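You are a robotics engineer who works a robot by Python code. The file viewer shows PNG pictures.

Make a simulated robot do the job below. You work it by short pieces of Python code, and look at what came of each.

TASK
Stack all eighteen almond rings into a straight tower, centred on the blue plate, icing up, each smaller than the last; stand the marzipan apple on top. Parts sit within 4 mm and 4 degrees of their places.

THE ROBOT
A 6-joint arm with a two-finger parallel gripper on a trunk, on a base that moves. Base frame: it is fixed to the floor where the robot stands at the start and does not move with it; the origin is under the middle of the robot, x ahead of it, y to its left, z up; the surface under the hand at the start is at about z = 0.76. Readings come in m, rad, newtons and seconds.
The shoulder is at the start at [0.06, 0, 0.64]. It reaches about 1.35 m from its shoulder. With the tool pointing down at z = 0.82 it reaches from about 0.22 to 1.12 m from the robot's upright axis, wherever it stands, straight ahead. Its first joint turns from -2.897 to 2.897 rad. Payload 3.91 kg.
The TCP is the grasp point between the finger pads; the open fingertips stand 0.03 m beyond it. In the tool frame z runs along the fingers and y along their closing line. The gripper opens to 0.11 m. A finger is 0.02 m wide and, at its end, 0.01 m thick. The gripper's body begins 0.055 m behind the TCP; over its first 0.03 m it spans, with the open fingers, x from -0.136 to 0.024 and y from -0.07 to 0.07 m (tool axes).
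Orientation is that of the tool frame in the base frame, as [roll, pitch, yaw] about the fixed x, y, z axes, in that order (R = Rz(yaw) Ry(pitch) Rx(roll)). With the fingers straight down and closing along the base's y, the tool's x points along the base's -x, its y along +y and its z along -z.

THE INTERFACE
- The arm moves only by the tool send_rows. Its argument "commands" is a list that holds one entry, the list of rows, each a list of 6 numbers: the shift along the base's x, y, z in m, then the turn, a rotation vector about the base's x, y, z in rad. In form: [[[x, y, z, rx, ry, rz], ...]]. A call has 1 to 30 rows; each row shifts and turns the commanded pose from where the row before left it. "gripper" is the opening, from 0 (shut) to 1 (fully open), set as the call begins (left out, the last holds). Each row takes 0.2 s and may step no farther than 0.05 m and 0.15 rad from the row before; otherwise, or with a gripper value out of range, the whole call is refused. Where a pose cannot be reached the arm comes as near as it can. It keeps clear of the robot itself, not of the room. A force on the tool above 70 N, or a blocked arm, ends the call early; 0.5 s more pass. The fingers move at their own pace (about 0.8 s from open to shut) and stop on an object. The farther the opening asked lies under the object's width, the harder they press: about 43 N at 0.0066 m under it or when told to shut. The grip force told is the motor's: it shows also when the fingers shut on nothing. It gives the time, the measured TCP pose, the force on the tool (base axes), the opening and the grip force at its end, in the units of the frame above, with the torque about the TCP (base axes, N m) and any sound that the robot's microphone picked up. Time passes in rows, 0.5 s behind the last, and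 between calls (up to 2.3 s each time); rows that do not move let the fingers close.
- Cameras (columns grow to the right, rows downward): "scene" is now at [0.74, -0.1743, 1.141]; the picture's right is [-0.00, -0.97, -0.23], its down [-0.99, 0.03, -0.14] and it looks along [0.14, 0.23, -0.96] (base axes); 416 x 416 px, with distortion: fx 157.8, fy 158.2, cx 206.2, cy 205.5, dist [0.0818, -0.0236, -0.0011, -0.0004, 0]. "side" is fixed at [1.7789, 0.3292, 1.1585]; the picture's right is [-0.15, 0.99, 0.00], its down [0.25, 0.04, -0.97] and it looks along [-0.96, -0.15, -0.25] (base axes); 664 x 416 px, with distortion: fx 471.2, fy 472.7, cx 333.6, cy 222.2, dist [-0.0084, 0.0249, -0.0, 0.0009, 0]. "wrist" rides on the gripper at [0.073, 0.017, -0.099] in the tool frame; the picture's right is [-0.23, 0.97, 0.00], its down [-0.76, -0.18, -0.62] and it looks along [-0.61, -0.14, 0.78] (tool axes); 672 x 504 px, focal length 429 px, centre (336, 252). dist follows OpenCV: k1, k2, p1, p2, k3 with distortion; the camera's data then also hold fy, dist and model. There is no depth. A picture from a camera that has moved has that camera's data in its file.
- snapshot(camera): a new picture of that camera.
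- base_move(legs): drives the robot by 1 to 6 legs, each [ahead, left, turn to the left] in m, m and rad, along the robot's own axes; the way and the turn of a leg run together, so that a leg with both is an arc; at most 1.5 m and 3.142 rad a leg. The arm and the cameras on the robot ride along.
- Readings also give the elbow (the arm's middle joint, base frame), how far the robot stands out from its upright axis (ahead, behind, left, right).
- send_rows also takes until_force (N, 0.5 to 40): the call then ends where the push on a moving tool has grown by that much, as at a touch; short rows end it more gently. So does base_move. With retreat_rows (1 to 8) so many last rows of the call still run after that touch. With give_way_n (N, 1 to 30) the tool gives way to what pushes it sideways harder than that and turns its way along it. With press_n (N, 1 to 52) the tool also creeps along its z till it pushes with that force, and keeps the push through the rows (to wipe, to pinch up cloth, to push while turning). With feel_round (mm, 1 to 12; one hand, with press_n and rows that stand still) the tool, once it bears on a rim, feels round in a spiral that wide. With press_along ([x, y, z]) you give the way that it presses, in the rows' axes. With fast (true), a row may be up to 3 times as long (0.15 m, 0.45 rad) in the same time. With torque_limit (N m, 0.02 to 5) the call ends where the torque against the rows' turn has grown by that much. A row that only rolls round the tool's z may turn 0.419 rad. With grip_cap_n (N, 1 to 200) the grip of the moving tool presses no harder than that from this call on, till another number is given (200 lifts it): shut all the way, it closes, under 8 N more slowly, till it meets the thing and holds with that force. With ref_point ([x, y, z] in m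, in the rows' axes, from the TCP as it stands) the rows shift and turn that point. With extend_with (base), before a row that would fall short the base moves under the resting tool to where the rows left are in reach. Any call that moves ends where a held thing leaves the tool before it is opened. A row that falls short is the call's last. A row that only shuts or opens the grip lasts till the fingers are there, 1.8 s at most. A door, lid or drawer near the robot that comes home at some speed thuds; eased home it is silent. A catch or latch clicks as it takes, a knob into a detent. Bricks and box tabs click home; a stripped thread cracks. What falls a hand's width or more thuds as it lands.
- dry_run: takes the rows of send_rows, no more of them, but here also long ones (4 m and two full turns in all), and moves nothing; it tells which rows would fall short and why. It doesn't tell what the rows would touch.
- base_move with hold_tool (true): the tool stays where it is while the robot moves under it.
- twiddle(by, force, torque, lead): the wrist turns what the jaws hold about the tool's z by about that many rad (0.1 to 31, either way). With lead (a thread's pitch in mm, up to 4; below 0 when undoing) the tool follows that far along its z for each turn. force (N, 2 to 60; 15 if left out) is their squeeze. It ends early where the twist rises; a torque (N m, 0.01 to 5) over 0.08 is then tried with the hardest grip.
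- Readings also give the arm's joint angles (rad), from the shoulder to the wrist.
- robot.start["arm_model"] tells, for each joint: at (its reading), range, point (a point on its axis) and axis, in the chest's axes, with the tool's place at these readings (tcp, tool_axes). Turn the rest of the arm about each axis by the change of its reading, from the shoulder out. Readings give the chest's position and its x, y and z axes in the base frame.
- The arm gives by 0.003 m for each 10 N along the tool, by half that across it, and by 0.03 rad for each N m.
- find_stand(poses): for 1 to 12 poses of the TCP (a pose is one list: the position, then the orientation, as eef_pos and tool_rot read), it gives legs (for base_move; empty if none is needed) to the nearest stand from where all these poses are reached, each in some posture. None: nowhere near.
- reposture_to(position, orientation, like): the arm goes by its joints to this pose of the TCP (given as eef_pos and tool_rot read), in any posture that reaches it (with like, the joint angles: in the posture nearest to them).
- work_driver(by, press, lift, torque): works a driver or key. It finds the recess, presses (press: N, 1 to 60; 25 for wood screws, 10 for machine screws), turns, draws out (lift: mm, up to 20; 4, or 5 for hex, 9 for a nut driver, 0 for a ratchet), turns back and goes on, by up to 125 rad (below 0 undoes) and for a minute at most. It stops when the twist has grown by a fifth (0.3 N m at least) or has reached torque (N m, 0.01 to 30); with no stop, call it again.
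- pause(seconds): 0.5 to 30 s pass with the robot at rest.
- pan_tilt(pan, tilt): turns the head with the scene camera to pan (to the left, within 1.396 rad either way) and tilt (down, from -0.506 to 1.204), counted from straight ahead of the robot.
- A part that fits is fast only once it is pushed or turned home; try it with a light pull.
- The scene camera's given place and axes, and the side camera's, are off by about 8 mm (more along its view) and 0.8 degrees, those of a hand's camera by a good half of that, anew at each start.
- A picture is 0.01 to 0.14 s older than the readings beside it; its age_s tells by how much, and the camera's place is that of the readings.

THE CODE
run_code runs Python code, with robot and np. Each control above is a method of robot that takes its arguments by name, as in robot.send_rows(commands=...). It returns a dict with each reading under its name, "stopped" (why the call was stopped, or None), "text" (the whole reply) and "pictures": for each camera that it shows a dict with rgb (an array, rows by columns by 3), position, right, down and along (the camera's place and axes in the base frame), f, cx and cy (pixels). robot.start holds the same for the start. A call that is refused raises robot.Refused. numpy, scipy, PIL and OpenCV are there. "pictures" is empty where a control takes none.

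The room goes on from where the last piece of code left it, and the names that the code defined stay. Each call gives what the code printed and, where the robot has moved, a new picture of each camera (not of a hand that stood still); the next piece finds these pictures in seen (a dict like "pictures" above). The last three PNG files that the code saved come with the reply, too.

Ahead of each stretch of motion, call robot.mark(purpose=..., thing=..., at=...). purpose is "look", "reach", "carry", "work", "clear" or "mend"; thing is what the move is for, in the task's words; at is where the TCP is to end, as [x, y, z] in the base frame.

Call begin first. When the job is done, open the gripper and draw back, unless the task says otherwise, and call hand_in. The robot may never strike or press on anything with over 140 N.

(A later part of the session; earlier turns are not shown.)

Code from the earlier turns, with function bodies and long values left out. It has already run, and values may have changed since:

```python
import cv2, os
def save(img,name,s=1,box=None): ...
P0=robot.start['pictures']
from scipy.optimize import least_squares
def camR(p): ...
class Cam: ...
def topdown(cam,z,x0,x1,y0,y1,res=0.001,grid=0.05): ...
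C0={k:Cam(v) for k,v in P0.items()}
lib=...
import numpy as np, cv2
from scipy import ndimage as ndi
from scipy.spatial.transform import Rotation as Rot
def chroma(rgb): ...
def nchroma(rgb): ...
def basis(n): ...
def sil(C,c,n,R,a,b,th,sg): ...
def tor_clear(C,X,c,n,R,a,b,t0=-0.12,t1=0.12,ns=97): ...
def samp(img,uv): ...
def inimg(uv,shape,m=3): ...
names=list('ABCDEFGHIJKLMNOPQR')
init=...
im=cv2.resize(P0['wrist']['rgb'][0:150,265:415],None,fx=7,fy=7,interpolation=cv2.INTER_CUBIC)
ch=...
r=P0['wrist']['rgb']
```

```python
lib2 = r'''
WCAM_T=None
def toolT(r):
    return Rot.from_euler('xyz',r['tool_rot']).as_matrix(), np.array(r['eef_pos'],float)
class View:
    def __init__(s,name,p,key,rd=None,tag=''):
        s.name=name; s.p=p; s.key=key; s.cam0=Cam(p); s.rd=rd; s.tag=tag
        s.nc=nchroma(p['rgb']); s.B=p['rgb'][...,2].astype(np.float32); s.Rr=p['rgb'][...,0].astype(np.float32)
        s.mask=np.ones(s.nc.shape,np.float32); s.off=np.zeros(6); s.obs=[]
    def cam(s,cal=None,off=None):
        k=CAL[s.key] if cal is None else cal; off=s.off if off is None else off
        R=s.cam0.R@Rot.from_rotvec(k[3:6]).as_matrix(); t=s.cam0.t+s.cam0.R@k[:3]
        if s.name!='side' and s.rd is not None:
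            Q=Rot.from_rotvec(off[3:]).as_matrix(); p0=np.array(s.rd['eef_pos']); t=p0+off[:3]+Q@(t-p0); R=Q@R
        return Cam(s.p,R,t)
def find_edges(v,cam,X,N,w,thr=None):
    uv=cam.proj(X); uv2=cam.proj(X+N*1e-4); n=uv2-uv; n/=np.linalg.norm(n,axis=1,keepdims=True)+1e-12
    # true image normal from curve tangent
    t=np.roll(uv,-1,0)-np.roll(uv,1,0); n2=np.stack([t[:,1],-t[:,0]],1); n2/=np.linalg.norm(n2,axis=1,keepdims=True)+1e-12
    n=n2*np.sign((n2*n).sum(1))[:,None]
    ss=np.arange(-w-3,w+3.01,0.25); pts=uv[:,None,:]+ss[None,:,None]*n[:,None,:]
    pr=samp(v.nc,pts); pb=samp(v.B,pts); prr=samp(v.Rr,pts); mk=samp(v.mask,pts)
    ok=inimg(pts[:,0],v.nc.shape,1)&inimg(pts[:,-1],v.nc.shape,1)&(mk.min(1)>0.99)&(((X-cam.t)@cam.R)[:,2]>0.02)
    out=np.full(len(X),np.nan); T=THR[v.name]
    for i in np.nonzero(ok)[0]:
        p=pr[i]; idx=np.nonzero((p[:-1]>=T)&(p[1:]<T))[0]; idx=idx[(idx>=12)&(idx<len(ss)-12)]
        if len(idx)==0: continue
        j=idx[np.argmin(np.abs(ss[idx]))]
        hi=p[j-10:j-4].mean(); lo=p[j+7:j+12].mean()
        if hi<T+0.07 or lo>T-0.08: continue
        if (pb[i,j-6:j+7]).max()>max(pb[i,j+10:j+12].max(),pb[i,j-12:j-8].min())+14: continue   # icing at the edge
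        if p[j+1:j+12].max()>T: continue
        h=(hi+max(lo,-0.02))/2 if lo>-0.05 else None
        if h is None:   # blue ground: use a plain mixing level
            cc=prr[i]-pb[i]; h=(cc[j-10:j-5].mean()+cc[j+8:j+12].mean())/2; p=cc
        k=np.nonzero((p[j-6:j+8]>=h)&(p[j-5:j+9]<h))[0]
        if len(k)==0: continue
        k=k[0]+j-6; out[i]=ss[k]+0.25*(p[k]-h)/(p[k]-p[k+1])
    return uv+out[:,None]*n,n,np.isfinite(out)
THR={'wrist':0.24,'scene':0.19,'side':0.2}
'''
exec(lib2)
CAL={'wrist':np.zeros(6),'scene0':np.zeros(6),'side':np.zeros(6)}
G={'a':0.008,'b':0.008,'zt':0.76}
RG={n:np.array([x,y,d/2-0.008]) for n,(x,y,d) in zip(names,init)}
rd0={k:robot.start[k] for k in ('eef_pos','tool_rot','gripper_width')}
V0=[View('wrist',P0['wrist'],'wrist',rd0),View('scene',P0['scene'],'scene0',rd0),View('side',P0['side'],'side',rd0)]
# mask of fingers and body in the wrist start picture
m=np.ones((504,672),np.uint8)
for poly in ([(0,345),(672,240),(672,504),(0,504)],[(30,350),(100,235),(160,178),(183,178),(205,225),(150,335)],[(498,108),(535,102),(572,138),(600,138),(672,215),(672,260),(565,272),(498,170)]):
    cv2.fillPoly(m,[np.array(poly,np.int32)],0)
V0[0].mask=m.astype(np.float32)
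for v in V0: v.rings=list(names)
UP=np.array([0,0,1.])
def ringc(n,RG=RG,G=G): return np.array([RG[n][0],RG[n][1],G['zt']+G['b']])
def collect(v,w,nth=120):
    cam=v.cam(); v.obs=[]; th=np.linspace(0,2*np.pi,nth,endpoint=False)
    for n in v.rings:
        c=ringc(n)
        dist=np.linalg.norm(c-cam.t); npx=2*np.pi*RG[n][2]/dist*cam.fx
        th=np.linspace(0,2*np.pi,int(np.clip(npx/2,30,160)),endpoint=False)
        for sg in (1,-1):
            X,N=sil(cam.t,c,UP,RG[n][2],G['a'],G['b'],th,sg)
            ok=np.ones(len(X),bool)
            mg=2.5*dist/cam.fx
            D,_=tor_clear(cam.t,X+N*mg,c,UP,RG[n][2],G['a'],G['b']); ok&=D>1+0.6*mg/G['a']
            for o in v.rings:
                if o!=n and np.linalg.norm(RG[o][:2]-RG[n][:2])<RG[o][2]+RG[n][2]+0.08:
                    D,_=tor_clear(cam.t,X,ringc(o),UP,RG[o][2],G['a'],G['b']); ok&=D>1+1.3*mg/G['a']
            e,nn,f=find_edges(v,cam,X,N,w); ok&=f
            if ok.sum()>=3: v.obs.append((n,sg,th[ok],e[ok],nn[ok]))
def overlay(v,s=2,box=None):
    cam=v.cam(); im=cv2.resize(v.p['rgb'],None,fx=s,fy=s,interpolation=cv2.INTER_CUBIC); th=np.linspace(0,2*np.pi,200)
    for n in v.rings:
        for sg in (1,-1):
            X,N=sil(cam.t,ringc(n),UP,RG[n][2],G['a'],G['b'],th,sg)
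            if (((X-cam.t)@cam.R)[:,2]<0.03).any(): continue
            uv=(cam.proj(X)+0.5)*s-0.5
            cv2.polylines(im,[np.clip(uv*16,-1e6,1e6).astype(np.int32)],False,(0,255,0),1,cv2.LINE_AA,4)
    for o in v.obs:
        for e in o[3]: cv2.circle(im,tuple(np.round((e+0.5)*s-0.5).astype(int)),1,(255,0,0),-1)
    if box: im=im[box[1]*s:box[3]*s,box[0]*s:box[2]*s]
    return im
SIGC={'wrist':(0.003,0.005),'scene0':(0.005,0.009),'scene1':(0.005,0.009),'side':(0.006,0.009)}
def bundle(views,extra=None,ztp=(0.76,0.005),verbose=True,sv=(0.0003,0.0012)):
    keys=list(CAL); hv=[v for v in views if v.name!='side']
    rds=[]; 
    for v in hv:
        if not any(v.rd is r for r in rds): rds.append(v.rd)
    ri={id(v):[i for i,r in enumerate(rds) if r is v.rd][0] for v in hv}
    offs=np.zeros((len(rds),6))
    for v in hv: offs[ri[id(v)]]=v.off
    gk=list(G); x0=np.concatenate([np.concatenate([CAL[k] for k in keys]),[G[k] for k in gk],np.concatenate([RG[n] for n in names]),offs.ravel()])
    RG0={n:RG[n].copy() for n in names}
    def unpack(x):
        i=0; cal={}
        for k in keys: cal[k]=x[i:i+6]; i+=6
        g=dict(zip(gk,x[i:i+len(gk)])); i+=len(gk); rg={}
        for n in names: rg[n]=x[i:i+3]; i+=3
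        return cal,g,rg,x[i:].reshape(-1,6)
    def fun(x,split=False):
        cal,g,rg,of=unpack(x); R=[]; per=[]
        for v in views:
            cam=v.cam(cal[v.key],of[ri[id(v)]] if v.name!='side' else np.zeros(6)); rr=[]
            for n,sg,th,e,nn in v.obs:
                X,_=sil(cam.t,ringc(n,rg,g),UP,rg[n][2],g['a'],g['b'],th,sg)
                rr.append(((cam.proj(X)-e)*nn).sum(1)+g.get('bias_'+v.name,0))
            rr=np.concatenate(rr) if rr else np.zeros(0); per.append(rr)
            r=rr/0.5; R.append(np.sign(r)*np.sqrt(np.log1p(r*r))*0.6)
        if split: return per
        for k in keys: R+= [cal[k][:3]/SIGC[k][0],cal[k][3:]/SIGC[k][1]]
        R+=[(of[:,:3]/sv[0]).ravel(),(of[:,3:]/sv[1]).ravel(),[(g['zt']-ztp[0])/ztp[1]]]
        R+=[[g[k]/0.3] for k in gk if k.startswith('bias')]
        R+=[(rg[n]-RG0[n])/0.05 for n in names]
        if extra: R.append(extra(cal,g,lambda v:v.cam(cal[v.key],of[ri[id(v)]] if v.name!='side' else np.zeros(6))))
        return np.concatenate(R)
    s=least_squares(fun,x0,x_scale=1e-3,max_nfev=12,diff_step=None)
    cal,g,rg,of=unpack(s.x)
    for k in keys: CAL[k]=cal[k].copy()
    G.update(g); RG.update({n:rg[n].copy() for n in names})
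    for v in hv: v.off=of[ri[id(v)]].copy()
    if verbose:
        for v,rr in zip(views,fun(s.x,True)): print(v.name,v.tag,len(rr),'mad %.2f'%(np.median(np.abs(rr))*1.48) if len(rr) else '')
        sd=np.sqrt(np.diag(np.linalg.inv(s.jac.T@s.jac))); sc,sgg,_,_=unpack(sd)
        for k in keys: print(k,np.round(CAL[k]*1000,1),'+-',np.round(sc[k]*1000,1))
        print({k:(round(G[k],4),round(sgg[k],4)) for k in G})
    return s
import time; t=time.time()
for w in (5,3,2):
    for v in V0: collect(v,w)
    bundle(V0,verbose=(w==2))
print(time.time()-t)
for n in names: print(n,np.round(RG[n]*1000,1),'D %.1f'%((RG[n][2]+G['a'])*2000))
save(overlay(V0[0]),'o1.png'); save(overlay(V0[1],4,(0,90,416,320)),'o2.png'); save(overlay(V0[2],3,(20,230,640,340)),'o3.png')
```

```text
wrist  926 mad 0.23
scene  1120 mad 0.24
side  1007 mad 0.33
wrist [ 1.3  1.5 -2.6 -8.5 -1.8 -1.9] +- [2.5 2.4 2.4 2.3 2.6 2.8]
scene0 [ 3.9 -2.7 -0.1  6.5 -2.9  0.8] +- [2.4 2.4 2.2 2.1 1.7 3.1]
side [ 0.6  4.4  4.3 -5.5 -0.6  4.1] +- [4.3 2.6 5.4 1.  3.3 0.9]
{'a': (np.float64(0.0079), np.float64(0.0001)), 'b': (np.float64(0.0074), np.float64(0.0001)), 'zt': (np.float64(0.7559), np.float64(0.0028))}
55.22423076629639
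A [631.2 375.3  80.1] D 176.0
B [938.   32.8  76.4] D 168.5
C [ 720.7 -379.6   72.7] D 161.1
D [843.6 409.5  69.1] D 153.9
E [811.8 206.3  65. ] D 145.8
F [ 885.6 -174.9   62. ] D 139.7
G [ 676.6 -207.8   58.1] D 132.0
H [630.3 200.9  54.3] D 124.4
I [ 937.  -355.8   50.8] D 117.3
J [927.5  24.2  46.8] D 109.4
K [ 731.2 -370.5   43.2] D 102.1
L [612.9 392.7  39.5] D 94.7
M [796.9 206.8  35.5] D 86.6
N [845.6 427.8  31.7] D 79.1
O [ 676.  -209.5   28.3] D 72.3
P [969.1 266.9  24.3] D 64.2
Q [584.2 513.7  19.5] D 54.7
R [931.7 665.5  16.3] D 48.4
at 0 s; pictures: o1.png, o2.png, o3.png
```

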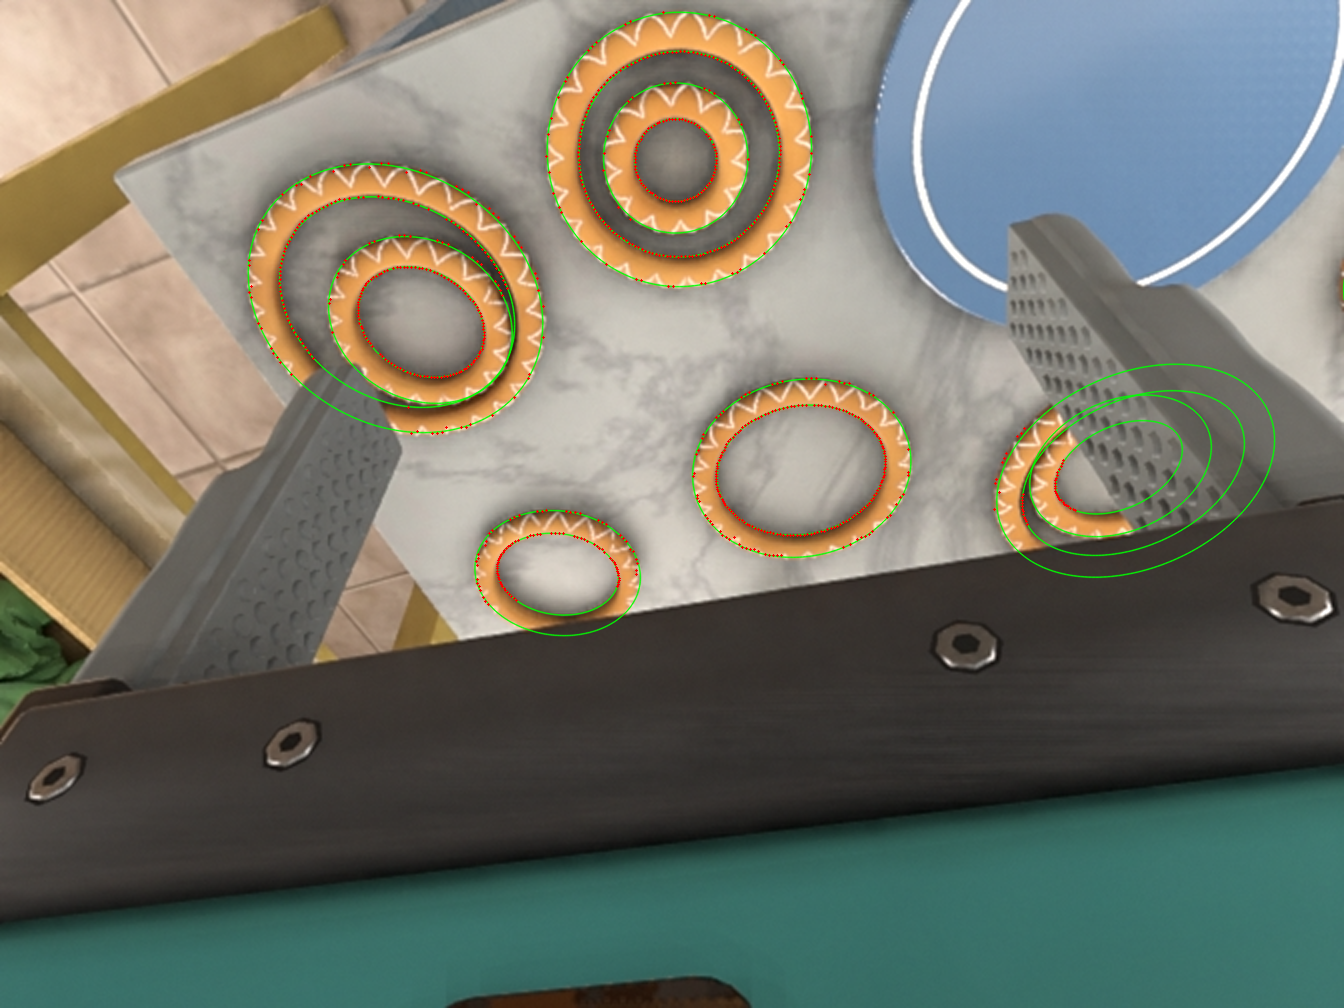

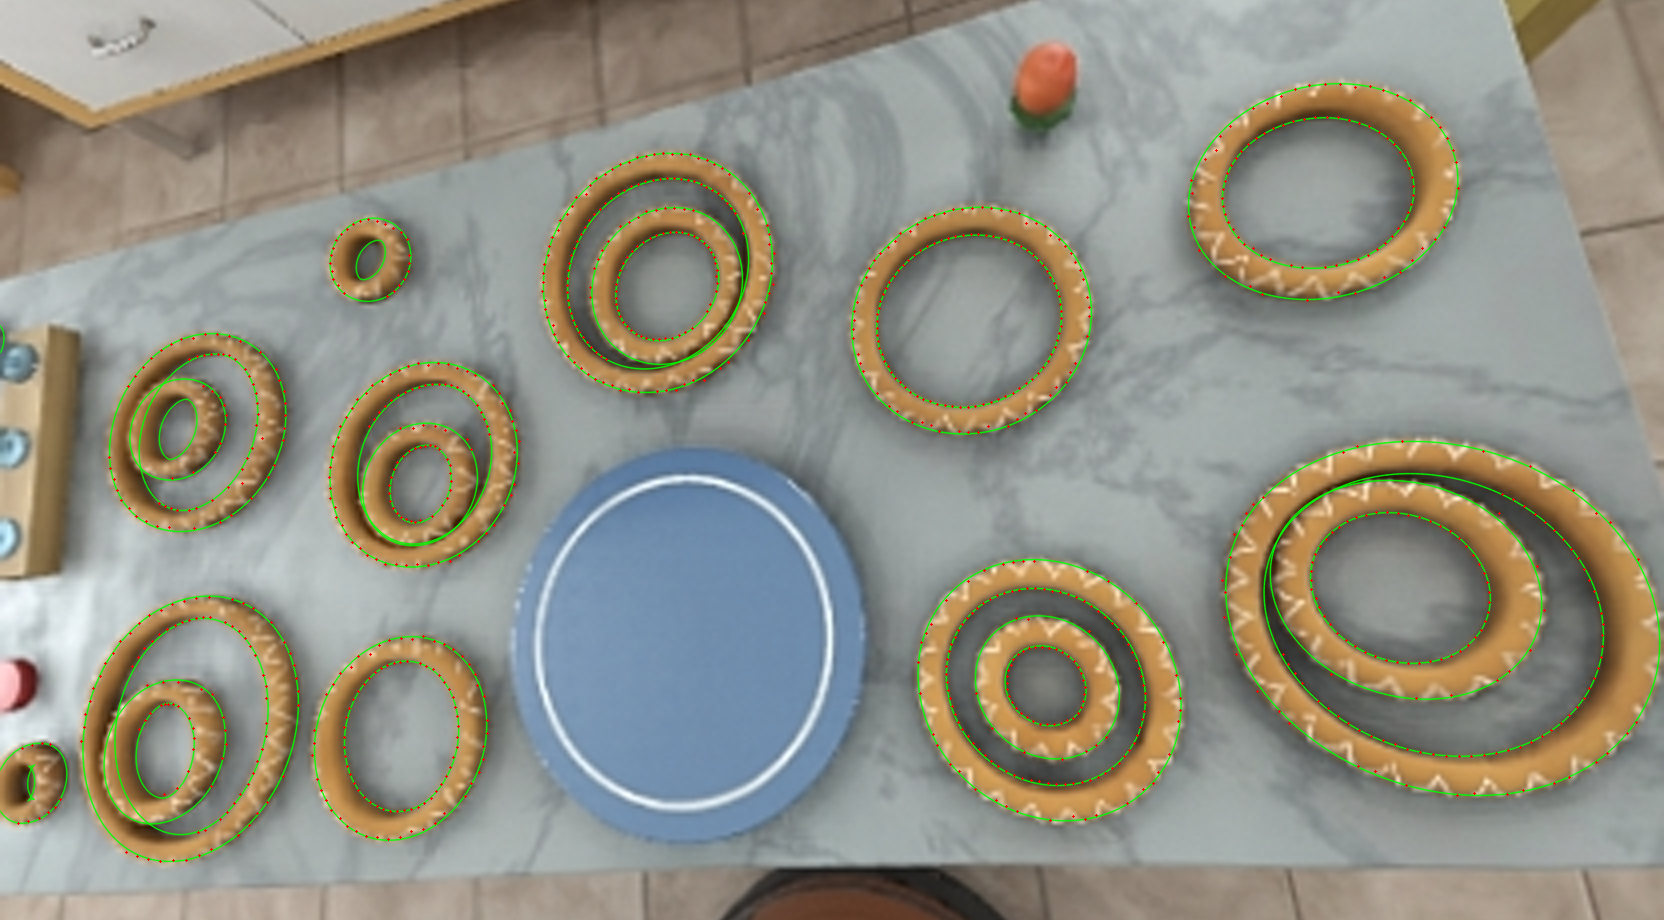

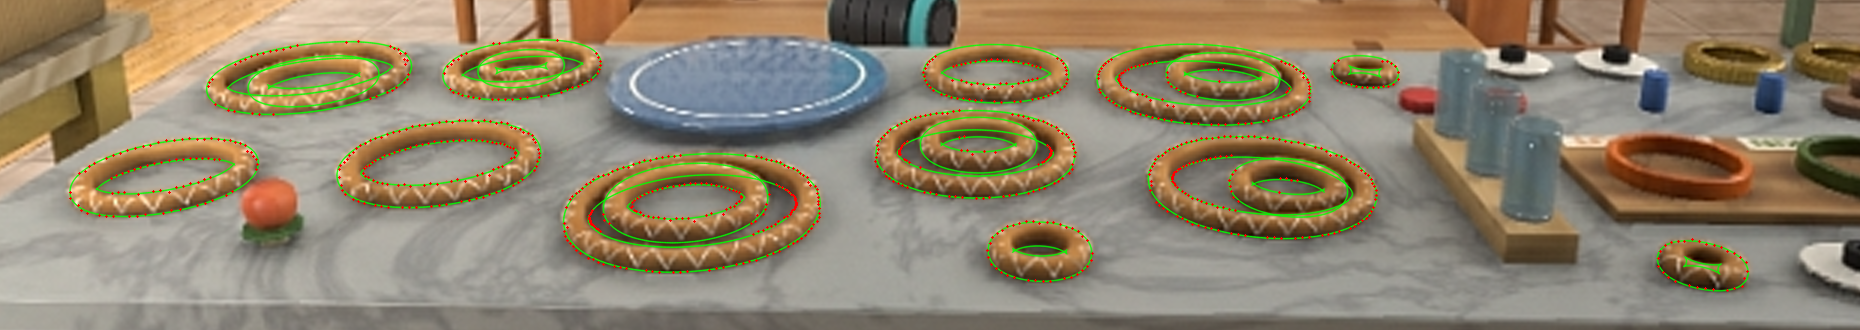

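```python
print(os.cpu_count())
Rt,pt=toolT(rd0)
c0=V0[0].cam0
print('cam in tool',(c0.t-pt)@Rt, '\n',Rt.T@c0.R)
c1=V0[1].cam0
print('scene cam in tool',(c1.t-pt)@Rt, '\n',Rt.T@c1.R)
def drawfing(v,cam,s=4):
    Rt,pt=toolT(v.rd); w=v.rd['gripper_width']/2
    im=cv2.resize(v.p['rgb'],None,fx=s,fy=s,interpolation=cv2.INTER_CUBIC)
    for sg in (1,-1):
        for y in (w,w+0.01):
            X=np.array([[-.01,sg*y,-.04],[-.01,sg*y,.03],[.01,sg*y,.03],[.01,sg*y,-.04]])@Rt.T+pt
            uv=(cam.proj(X)+0.5)*s-0.5
            cv2.polylines(im,[(uv*16).astype(np.int32)],False,(0,255,0) if y==w else (255,255,0),1,cv2.LINE_AA,4)
    return im
im=drawfing(V0[0],V0[0].cam())
save(np.hstack([im[600:1450,100:950],im[350:1200,1838:2688]]),'f1.png')
def rows_to(p0,R0,p1,R1): return [list(np.array(p1)-p0)+list(Rot.from_matrix(R1@R0.T).as_rotvec())]
def Rdown(psi): return Rot.from_euler('z',psi).as_matrix()@np.diag([-1.,1,-1])
for n in 'RPI':
    p=[RG[n][0],RG[n][1],0.79]
    r=robot.dry_run(commands=[rows_to(pt,Rt,p,Rdown(0.3))]); print(n,r['text'])
```

```text
2
cam in tool [ 0.07381309  0.01719767 -0.09865803] 
 [[-2.26424997e-01 -7.63494547e-01 -6.04820467e-01]
 [ 9.74028600e-01 -1.77429539e-01 -1.40666433e-01]
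 [ 8.50382765e-05 -6.20962829e-01  7.83840008e-01]]
scene cam in tool [-0.12345876  0.02295176 -0.03606676] 
 [[ 1.63189037e-04  9.90287432e-01 -1.39035159e-01]
 [-9.73404248e-01  3.20094529e-02  2.26847008e-01]
 [ 2.29094181e-01  1.35300396e-01  9.63955216e-01]]
R would fall short: row 1 (row 1: the arm is stretched; short by 0.014 m and 0.0 rad; no clear posture reaches the last pose from here; it does with the base 0.071 m ahead and 0.071 to the left; it does with the tool turned by [0.471, -0.244, 0.0] rad about the base axes; with extend_with the robot looks for a place from which the rows are in reach)
P every row is in reach
I every row is in reach
at 0 s; pictures: scene, wrist, side, f1.png
```

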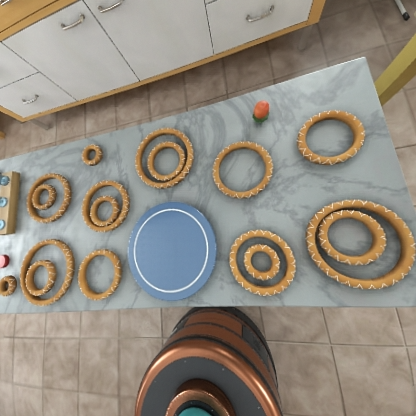

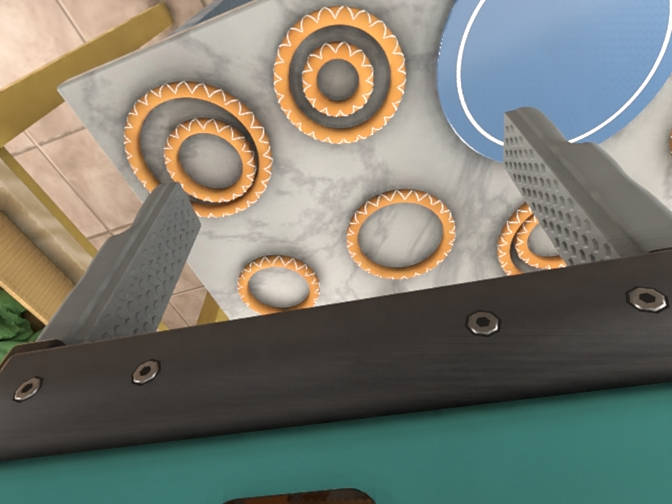

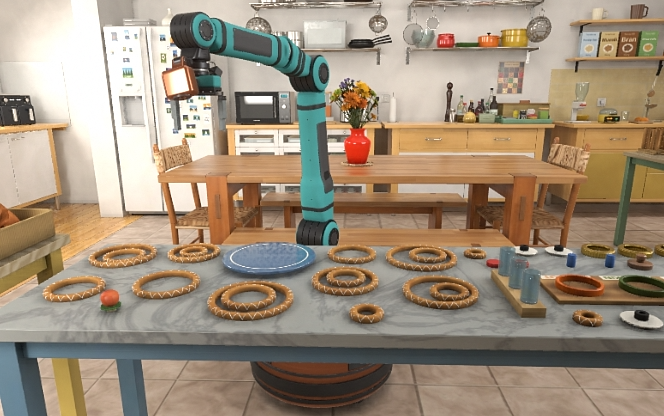

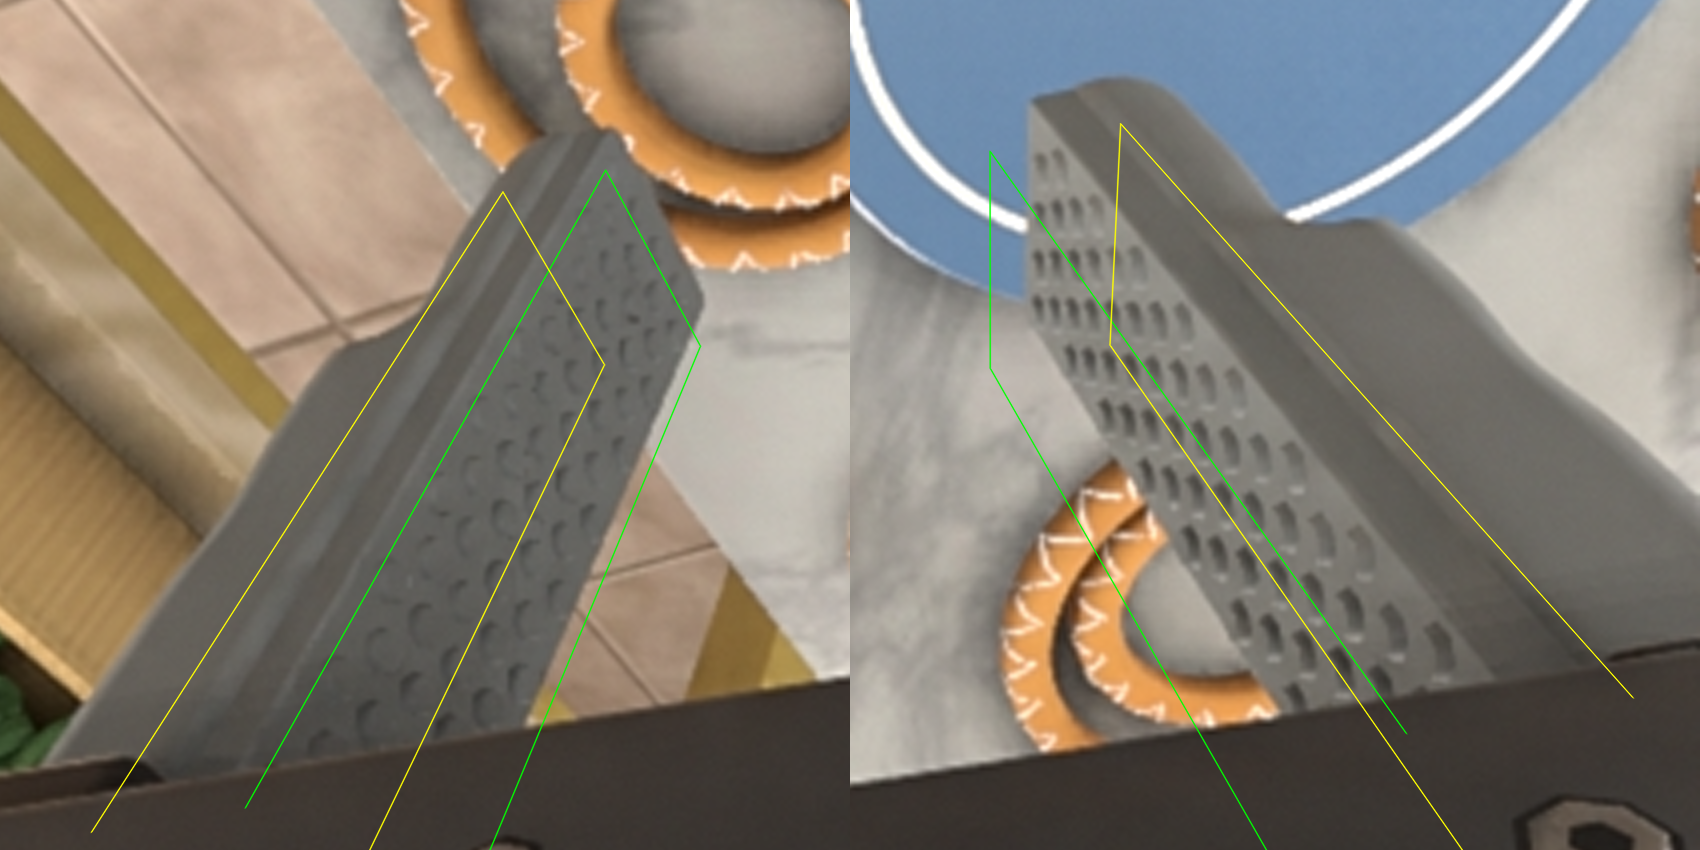

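```python
lib3 = r'''
def silphi(C,c,n,R,a,b,th,sg):
    e1,e2,n=basis(n); er=np.cos(th)[:,None]*e1+np.sin(th)[:,None]*e2
    d=C-(c+R*er); u=(d*er).sum(1)/a; w=(d@n)/b
    return np.arctan2(w,u)-sg*np.arccos(np.clip(1/np.hypot(u,w),-1,1))
def collect_plate(v,w=4):
    cam=v.cam(); th=np.linspace(0,2*np.pi,150,endpoint=False); v.pobs=None
    X=np.stack([G['px']+G['pr']*np.cos(th),G['py']+G['pr']*np.sin(th),np.full(len(th),G['zt']+G['ph'])],1)
    uv=cam.proj(X); t=np.roll(uv,-1,0)-np.roll(uv,1,0); n=np.stack([t[:,1],-t[:,0]],1); n/=np.linalg.norm(n,axis=1,keepdims=True)+1e-9
    dist=np.linalg.norm(X-cam.t,axis=1); E=[];I=[]
    for i in range(len(th)):
        if ((X[i]-cam.t)@cam.R)[2]<0.03: continue
        er=np.array([np.cos(th[i]),np.sin(th[i]),0]); hw=abs((cam.proj(X[i]+0.002*er)-uv[i])@n[i])+2
        ss=np.arange(-w-hw,w+hw+.01,0.25); pts=uv[i]+ss[:,None]*n[i]
        if not inimg(pts,v.nc.shape,1).all() or samp(v.mask,pts).min()<0.99: continue
        p=samp(v.Rr,pts); c=samp(v.nc,pts)
        if c[:3].mean()>-0.08 or c[-3:].mean()>-0.08 or c.max()>0.1: continue
        base=np.linspace(p[:3].mean(),p[-3:].mean(),len(p)); q=p-base
        if q.max()<40: continue
        q=np.maximum(q-0.35*q.max(),0); E.append(uv[i]+n[i]*(q@ss)/q.sum()); I.append(i)
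    if len(I)>3: v.pobs=(th[I],np.array(E),n[I])
def prep(v):
    cam=v.cam(); I=[];TH=[];PH=[];E=[];N=[]
    for n,sg,th,e,nn in v.obs:
        I.append(np.full(len(th),names.index(n))); TH.append(th); E.append(e); N.append(nn)
        PH.append(silphi(cam.t,ringc(n),UP,RG[n][2],G['a'],G['b'],th,sg))
    if not I: return None
    return [np.concatenate(z) for z in (I,TH,PH,E,N)]
def vres(v,D,cal,off,g,rg):
    cam=v.cam(cal,off); out=[]
    if D is not None:
        I,TH,PH,E,N=D; q=rg[I]; r=q[:,2]+g['a']*np.cos(PH)
        X=np.stack([q[:,0]+r*np.cos(TH),q[:,1]+r*np.sin(TH),g['zt']+g['b']*(1+np.sin(PH))+g['sx']*(q[:,0]-0.75)+g['sy']*q[:,1]],1)
        out.append(((cam.proj(X)-E)*N).sum(1)+g.get('bias_'+v.name,0))
    if getattr(v,'pobs',None) is not None:
        th,E,N=v.pobs
        X=np.stack([g['px']+g['pr']*np.cos(th),g['py']+g['pr']*np.sin(th),np.full(len(th),g['zt']+g['ph'])],1)
        out.append(((cam.proj(X)-E)*N).sum(1))
    return np.concatenate(out) if out else np.zeros(0)
def bundle2(views,extra=None,verbose=True,sv=(0.0003,0.0012),iters=4,pri=None):
    keys=list(CAL); gk=list(G); rds=[]
    for v in views:
        if v.name!='side' and not any(v.rd is r for r in rds): rds.append(v.rd)
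    ri={id(v):[i for i,r in enumerate(rds) if r is v.rd][0] for v in views if v.name!='side'}
    ig=6*len(keys); ir=ig+len(gk); io=ir+54; NP=io+6*len(rds)
    x=np.zeros(NP); x[:ig]=np.concatenate([CAL[k] for k in keys]); x[ig:ir]=[G[k] for k in gk]; x[ir:io]=np.concatenate([RG[n] for n in names])
    for v in views:
        if v.name!='side': j=io+6*ri[id(v)]; x[j:j+6]=v.off
    mu=x.copy(); sg=np.full(NP,0.05); mu[:ig]=0; mu[io:]=0
    for i,k in enumerate(keys): sg[6*i:6*i+3]=SIGC[k][0]; sg[6*i+3:6*i+6]=SIGC[k][1]
    sg[io:]=np.tile([sv[0]]*3+[sv[1]]*3,len(rds))
    for k,(m,s) in {**PRI,**(pri or {})}.items():
        if k in gk: mu[ig+gk.index(k)]=m; sg[ig+gk.index(k)]=s
    h=1e-6
    def put(x):
        for i,k in enumerate(keys): CAL[k]=x[6*i:6*i+6].copy()
        G.update(dict(zip(gk,map(float,x[ig:ir])))); RG.update({n:x[ir+3*i:ir+3*i+3].copy() for i,n in enumerate(names)})
        for v in views:
            if v.name!='side': j=io+6*ri[id(v)]; v.off=x[j:j+6].copy()
    for it in range(iters):
        H=np.diag(1/sg**2); b=(x-mu)/sg**2; rg=x[ir:io].reshape(18,3); stats=[]
        for v in views:
            D=prep(v); cal=CAL[v.key]; r=vres(v,D,cal,v.off,G,rg); stats.append(r)
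            if len(r)==0: continue
            J=np.zeros((len(r),NP)); k0=6*keys.index(v.key)
            for j in range(6):
                e=np.zeros(6); e[j]=h; J[:,k0+j]=(vres(v,D,cal+e,v.off,G,rg)-r)/h
                if v.name!='side': J[:,io+6*ri[id(v)]+j]=(vres(v,D,cal,v.off+e,G,rg)-r)/h
            for j,k in enumerate(gk): J[:,ig+j]=(vres(v,D,cal,v.off,{**G,k:G[k]+h},rg)-r)/h
            if D is not None:
                for j in range(3):
                    e=np.zeros(3); e[j]=h; d=(vres(v,D,cal,v.off,G,rg+e)-r)/h; m=len(D[0]); J[np.arange(m),ir+3*D[0]+j]=d[:m]
            s0=max(0.35,1.48*np.median(np.abs(r))); w=1/(1+(r/(1.5*s0))**2)/(2.2*s0)**2
            H+=J.T@(J*w[:,None]); b+=J.T@(w*r)
        if extra:
            r=extra(); J=np.zeros((len(r),NP))
            for j in list(range(ir)):
                x2=x.copy(); x2[j]+=h; put(x2); J[:,j]=(extra()-r)/h
            H+=J.T@J; b+=J.T@r
        x=x-np.linalg.solve(H,b); put(x)
    sd=np.sqrt(np.diag(np.linalg.inv(H)))
    if verbose:
        print(' | '.join('%s %s n%d %.2f'%(v.name[:2],v.tag,len(r),1.48*np.median(np.abs(r)) if len(r) else 0) for v,r in zip(views,stats)))
        for i,k in enumerate(keys): print(k,np.round(CAL[k]*1000,1),'+-',np.round(sd[6*i:6*i+6]*1000,1))
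        print(', '.join('%s %.4f(%.4f)'%(k,G[k],sd[ig+j]) for j,k in enumerate(gk)))
        if extra: print('extra',np.round(extra(),1))
    return sd[ir:io].reshape(18,3)
'''
exec(lib3)
G.update(px=0.698,py=0.006,pr=0.097,ph=0.016,sx=0.,sy=0.,fl=0.03)
G.update(bias_wrist=0.,bias_scene=0.,bias_side=0.)
PRI={'zt':(0.76,0.005),'sx':(0,0.0005),'sy':(0,0.0005),'fl':(0.03,0.001),'bias_wrist':(0,0.2),'bias_scene':(0,0.2),'bias_side':(0,0.2)}
WT=np.array([0.0735,0.017,-0.099])
FOBS=[(V0[0],[(0.01,-1,177.6,182.1),(-0.01,-1,200.9,224.1),(0.01,1,504.1,111.4),(-0.01,1,503.9,166.6)])]
def extra():
    out=[]
    for v,L in FOBS:
        Rt,pt=toolT(v.rd); cam=v.cam(off=np.zeros(6)); w=v.rd['gripper_width']/2
        for x,s,u,vv in L: out+=list((cam.proj(Rt@np.array([x,s*w,G['fl']])+pt)-[u,vv])/2.0)
    return np.array(out)
t=time.time()
for w in (5,3,2):
    for v in V0: collect(v,w); collect_plate(v,w+1)
    bundle2(V0,extra,verbose=(w==2))
print(time.time()-t)
for n in names: print(n,np.round(RG[n]*1000,1),'D %.1f'%((RG[n][2]+G['a'])*2000))
print([None if v.pobs is None else len(v.pobs[0]) for v in V0])
im=drawfing(V0[0],V0[0].cam())
save(np.hstack([im[600:1450,100:950],im[350:1200,1838:2688]]),'f1.png')
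```

```text
wr  n980 0.23 | sc  n1251 0.20 | si  n1067 0.32
wrist [-0.7  5.2  0.4 -7.5 -0.9 -2.6] +- [0.5 0.7 1.  1.9 2.3 2.4]
scene0 [ 6.5 -6.   0.5  6.8 -2.5 -0.7] +- [0.7 1.  1.2 1.9 1.6 2.8]
side [-1.3  5.2  4.9 -5.4 -2.5  3.9] +- [3.8 2.1 5.2 0.9 2.9 0.9]
a 0.0082(0.0001), b 0.0076(0.0002), zt 0.7559(0.0021), px 0.7013(0.0011), py -0.0013(0.0010), pr 0.0947(0.0004), ph 0.0179(0.0003), sx 0.0001(0.0005), sy -0.0001(0.0005), fl 0.0299(0.0009), bias_wrist -0.2823(0.1113), bias_scene -0.1396(0.0634), bias_side -0.1016(0.0736)
extra [ 0.1 -0.7  0.4  1.2 -0.2 -0.3 -0.5  0.4]
2.314101219177246
A [634.3 371.   79.9] D 176.1
B [940.7  30.1  76.2] D 168.6
C [ 724.5 -381.8   72.6] D 161.5
D [846.  405.4  68.9] D 154.1
E [814.6 202.7  64.8] D 146.0
F [ 888.8 -177.3   61.8] D 139.9
G [ 680.3 -210.4   58. ] D 132.4
H [633.7 197.   54.2] D 124.6
I [ 940.3 -357.7   50.6] D 117.6
J [930.3  21.5  46.7] D 109.6
K [ 735.  -372.7   43.1] D 102.5
L [616.2 388.2  39.3] D 94.9
M [799.7 203.2  35.2] D 86.8
N [847.9 423.4  31.3] D 78.9
O [ 679.7 -212.    28.3] D 72.8
P [971.3 263.6  24.1] D 64.5
Q [587.1 508.9  19.5] D 55.3
R [933.5 660.9  16.1] D 48.5
[60, 150, 75]
at 0 s; pictures: f1.png
```

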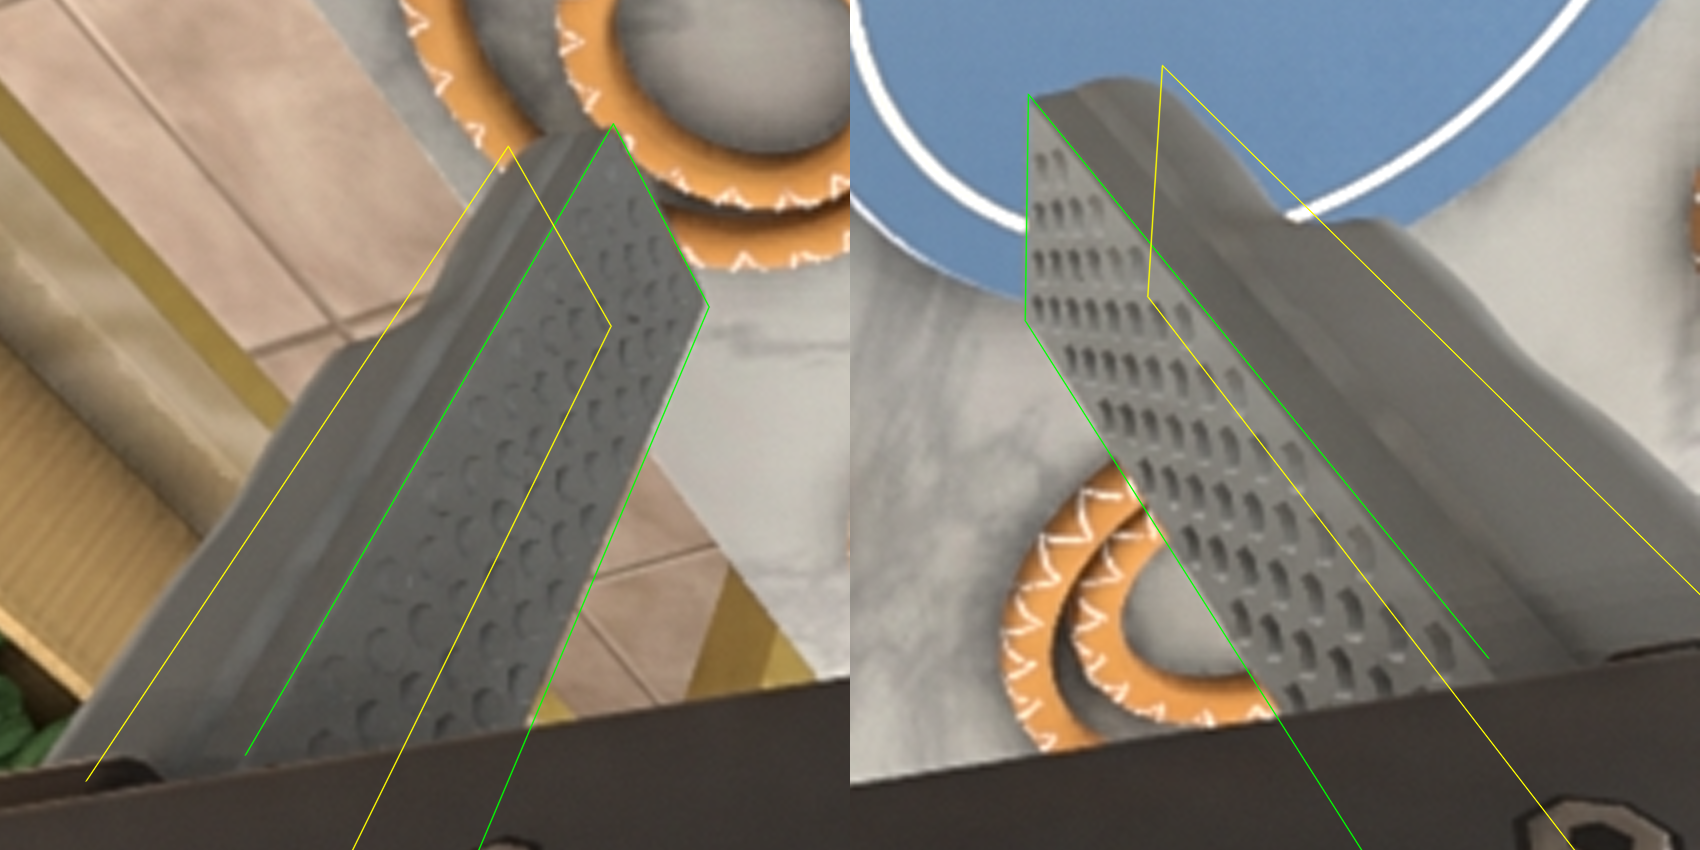

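```python
robot.mark(purpose='look',thing='the fingers and the blue plate',at=[0.617,-0.197,1.105])
r=robot.pan_tilt(pan=0.0,tilt=0.7)
print(r['text']); print(r['pictures'].keys())
for c,p in r['pictures'].items(): print(c,{k:v for k,v in p.items() if k!='rgb'})
LAST=r
```

```text
time: 1.4
eef_pos: [0.6168, -0.1969, 1.1045]
tool_rot: [3.14, 0.0, 3.141]
force: [-0.4, 1.0, -0.1]
wrist_torque: [0.01, -0.01, -0.02]
gripper_width: 0.1099
finger_force: 0.1
joint angles: [0.34, -0.007, 0.0, 1.518, 0.002, 1.627, -0.339]
elbow: [0.0985, -0.0114, 1.2327]
robot x, y, heading: [0.0001, -0.0001, 0.001]
stands out: [0.727, 0.305, 0.305, 0.305]
chest position: [0.0605, -0.0002, 0.6378]
chest axes: [[1.0, 0.0, -0.0029], [0.0, 1.0, 0.0007], [0.0029, -0.0007, 1.0]]
head pan, tilt: [0.047, 0.525]
cut short: leg 1
dict_keys([])
at 1 s; pictures: scene, wrist, side
```

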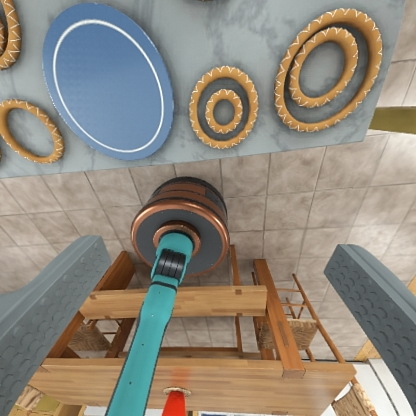

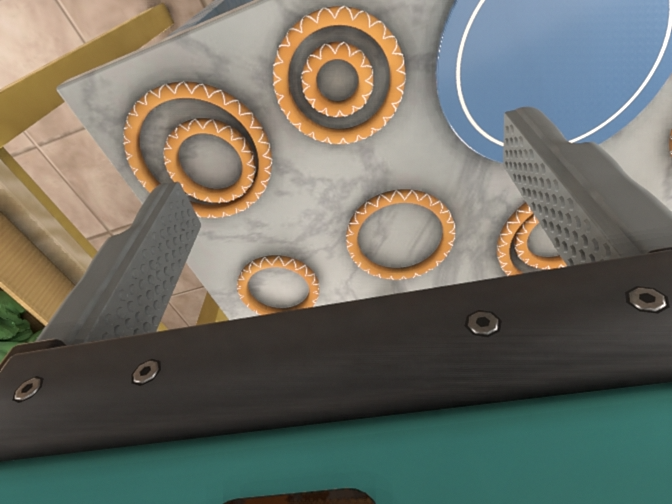

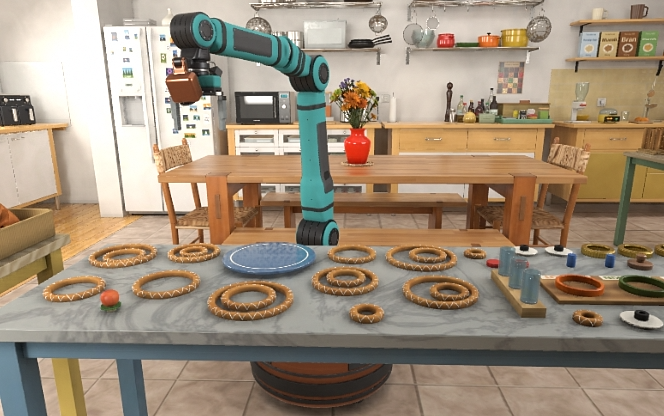

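```python
print(r['stopped'])
for c,p in seen.items(): print(c,{k:v for k,v in p.items() if k!='rgb'})
s=robot.snapshot(camera='scene'); print(s.keys()); print(s['text'])
p=s['pictures']['scene']; print({k:v for k,v in p.items() if k!='rgb'})
Rt,pt=toolT(LAST); c=Cam(seen['scene']); print((c.t-pt)@Rt); print(Rt.T@c.R)
c=Cam(seen['wrist']); print((c.t-pt)@Rt); print(Rt.T@c.R)
save(seen['side']['rgb'],'s1.png',6,(130,0,290,150))
save(seen['scene']['rgb'],'s2.png',3)
```

```text
None
scene {'position': array([ 0.6727, -0.1913,  1.1347]), 'right': array([-6.000e-04, -9.989e-01, -4.780e-02]), 'down': array([-0.8656, -0.0234,  0.5002]), 'along': array([-0.5007,  0.0417, -0.8646]), 'f': 157.8, 'cx': 206.2, 'cy': 205.5, 'fy': 158.2, 'dist': array([ 0.0818, -0.0236, -0.0011, -0.0004,  0.    ]), 'model': 'radial', 'age_s': 0.042}
wrist {'position': array([ 0.5429, -0.1797,  1.203 ]), 'right': array([2.270e-01, 9.739e-01, 2.000e-04]), 'down': array([ 0.7627, -0.1779,  0.6217]), 'along': array([ 0.6055, -0.1411, -0.7832]), 'f': 428.8, 'cx': 336.0, 'cy': 252.0, 'age_s': 0.04}
side {'position': array([1.7789, 0.3292, 1.1585]), 'right': array([-0.1501,  0.9887,  0.    ]), 'down': array([ 0.2487,  0.0378, -0.9678]), 'along': array([-0.9569, -0.1453, -0.2516]), 'f': 471.2, 'cx': 333.6, 'cy': 222.2, 'fy': 472.7, 'dist': array([-0.0084,  0.0249, -0.    ,  0.0009,  0.    ]), 'model': 'radial', 'age_s': 0.043}
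dict_keys(['stopped', 'text', 'taken', 'pictures'])
taken
{'position': array([ 0.6727, -0.1913,  1.1347]), 'right': array([-6.000e-04, -9.989e-01, -4.780e-02]), 'down': array([-0.8656, -0.0234,  0.5002]), 'along': array([-0.5007,  0.0417, -0.8646]), 'f': 157.8, 'cx': 206.2, 'cy': 205.5, 'fy': 158.2, 'dist': array([ 0.0818, -0.0236, -0.0011, -0.0004,  0.    ]), 'model': 'radial', 'age_s': 0.042}
[-0.05589667  0.00568122 -0.03019099]
[[ 2.13631888e-05  8.65591948e-01  5.00750017e-01]
 [-9.98931552e-01 -2.31233003e-02  4.00133445e-02]
 [ 4.62142218e-02 -5.00215846e-01  8.64666614e-01]]
[ 0.07391018  0.01731305 -0.09847255]
[[-0.22645943 -0.76285428 -0.60561496]
 [ 0.97401959 -0.17646912 -0.14193126]
 [ 0.00140053 -0.6220225   0.78299811]]
at 1 s; pictures: s1.png, s2.png
```

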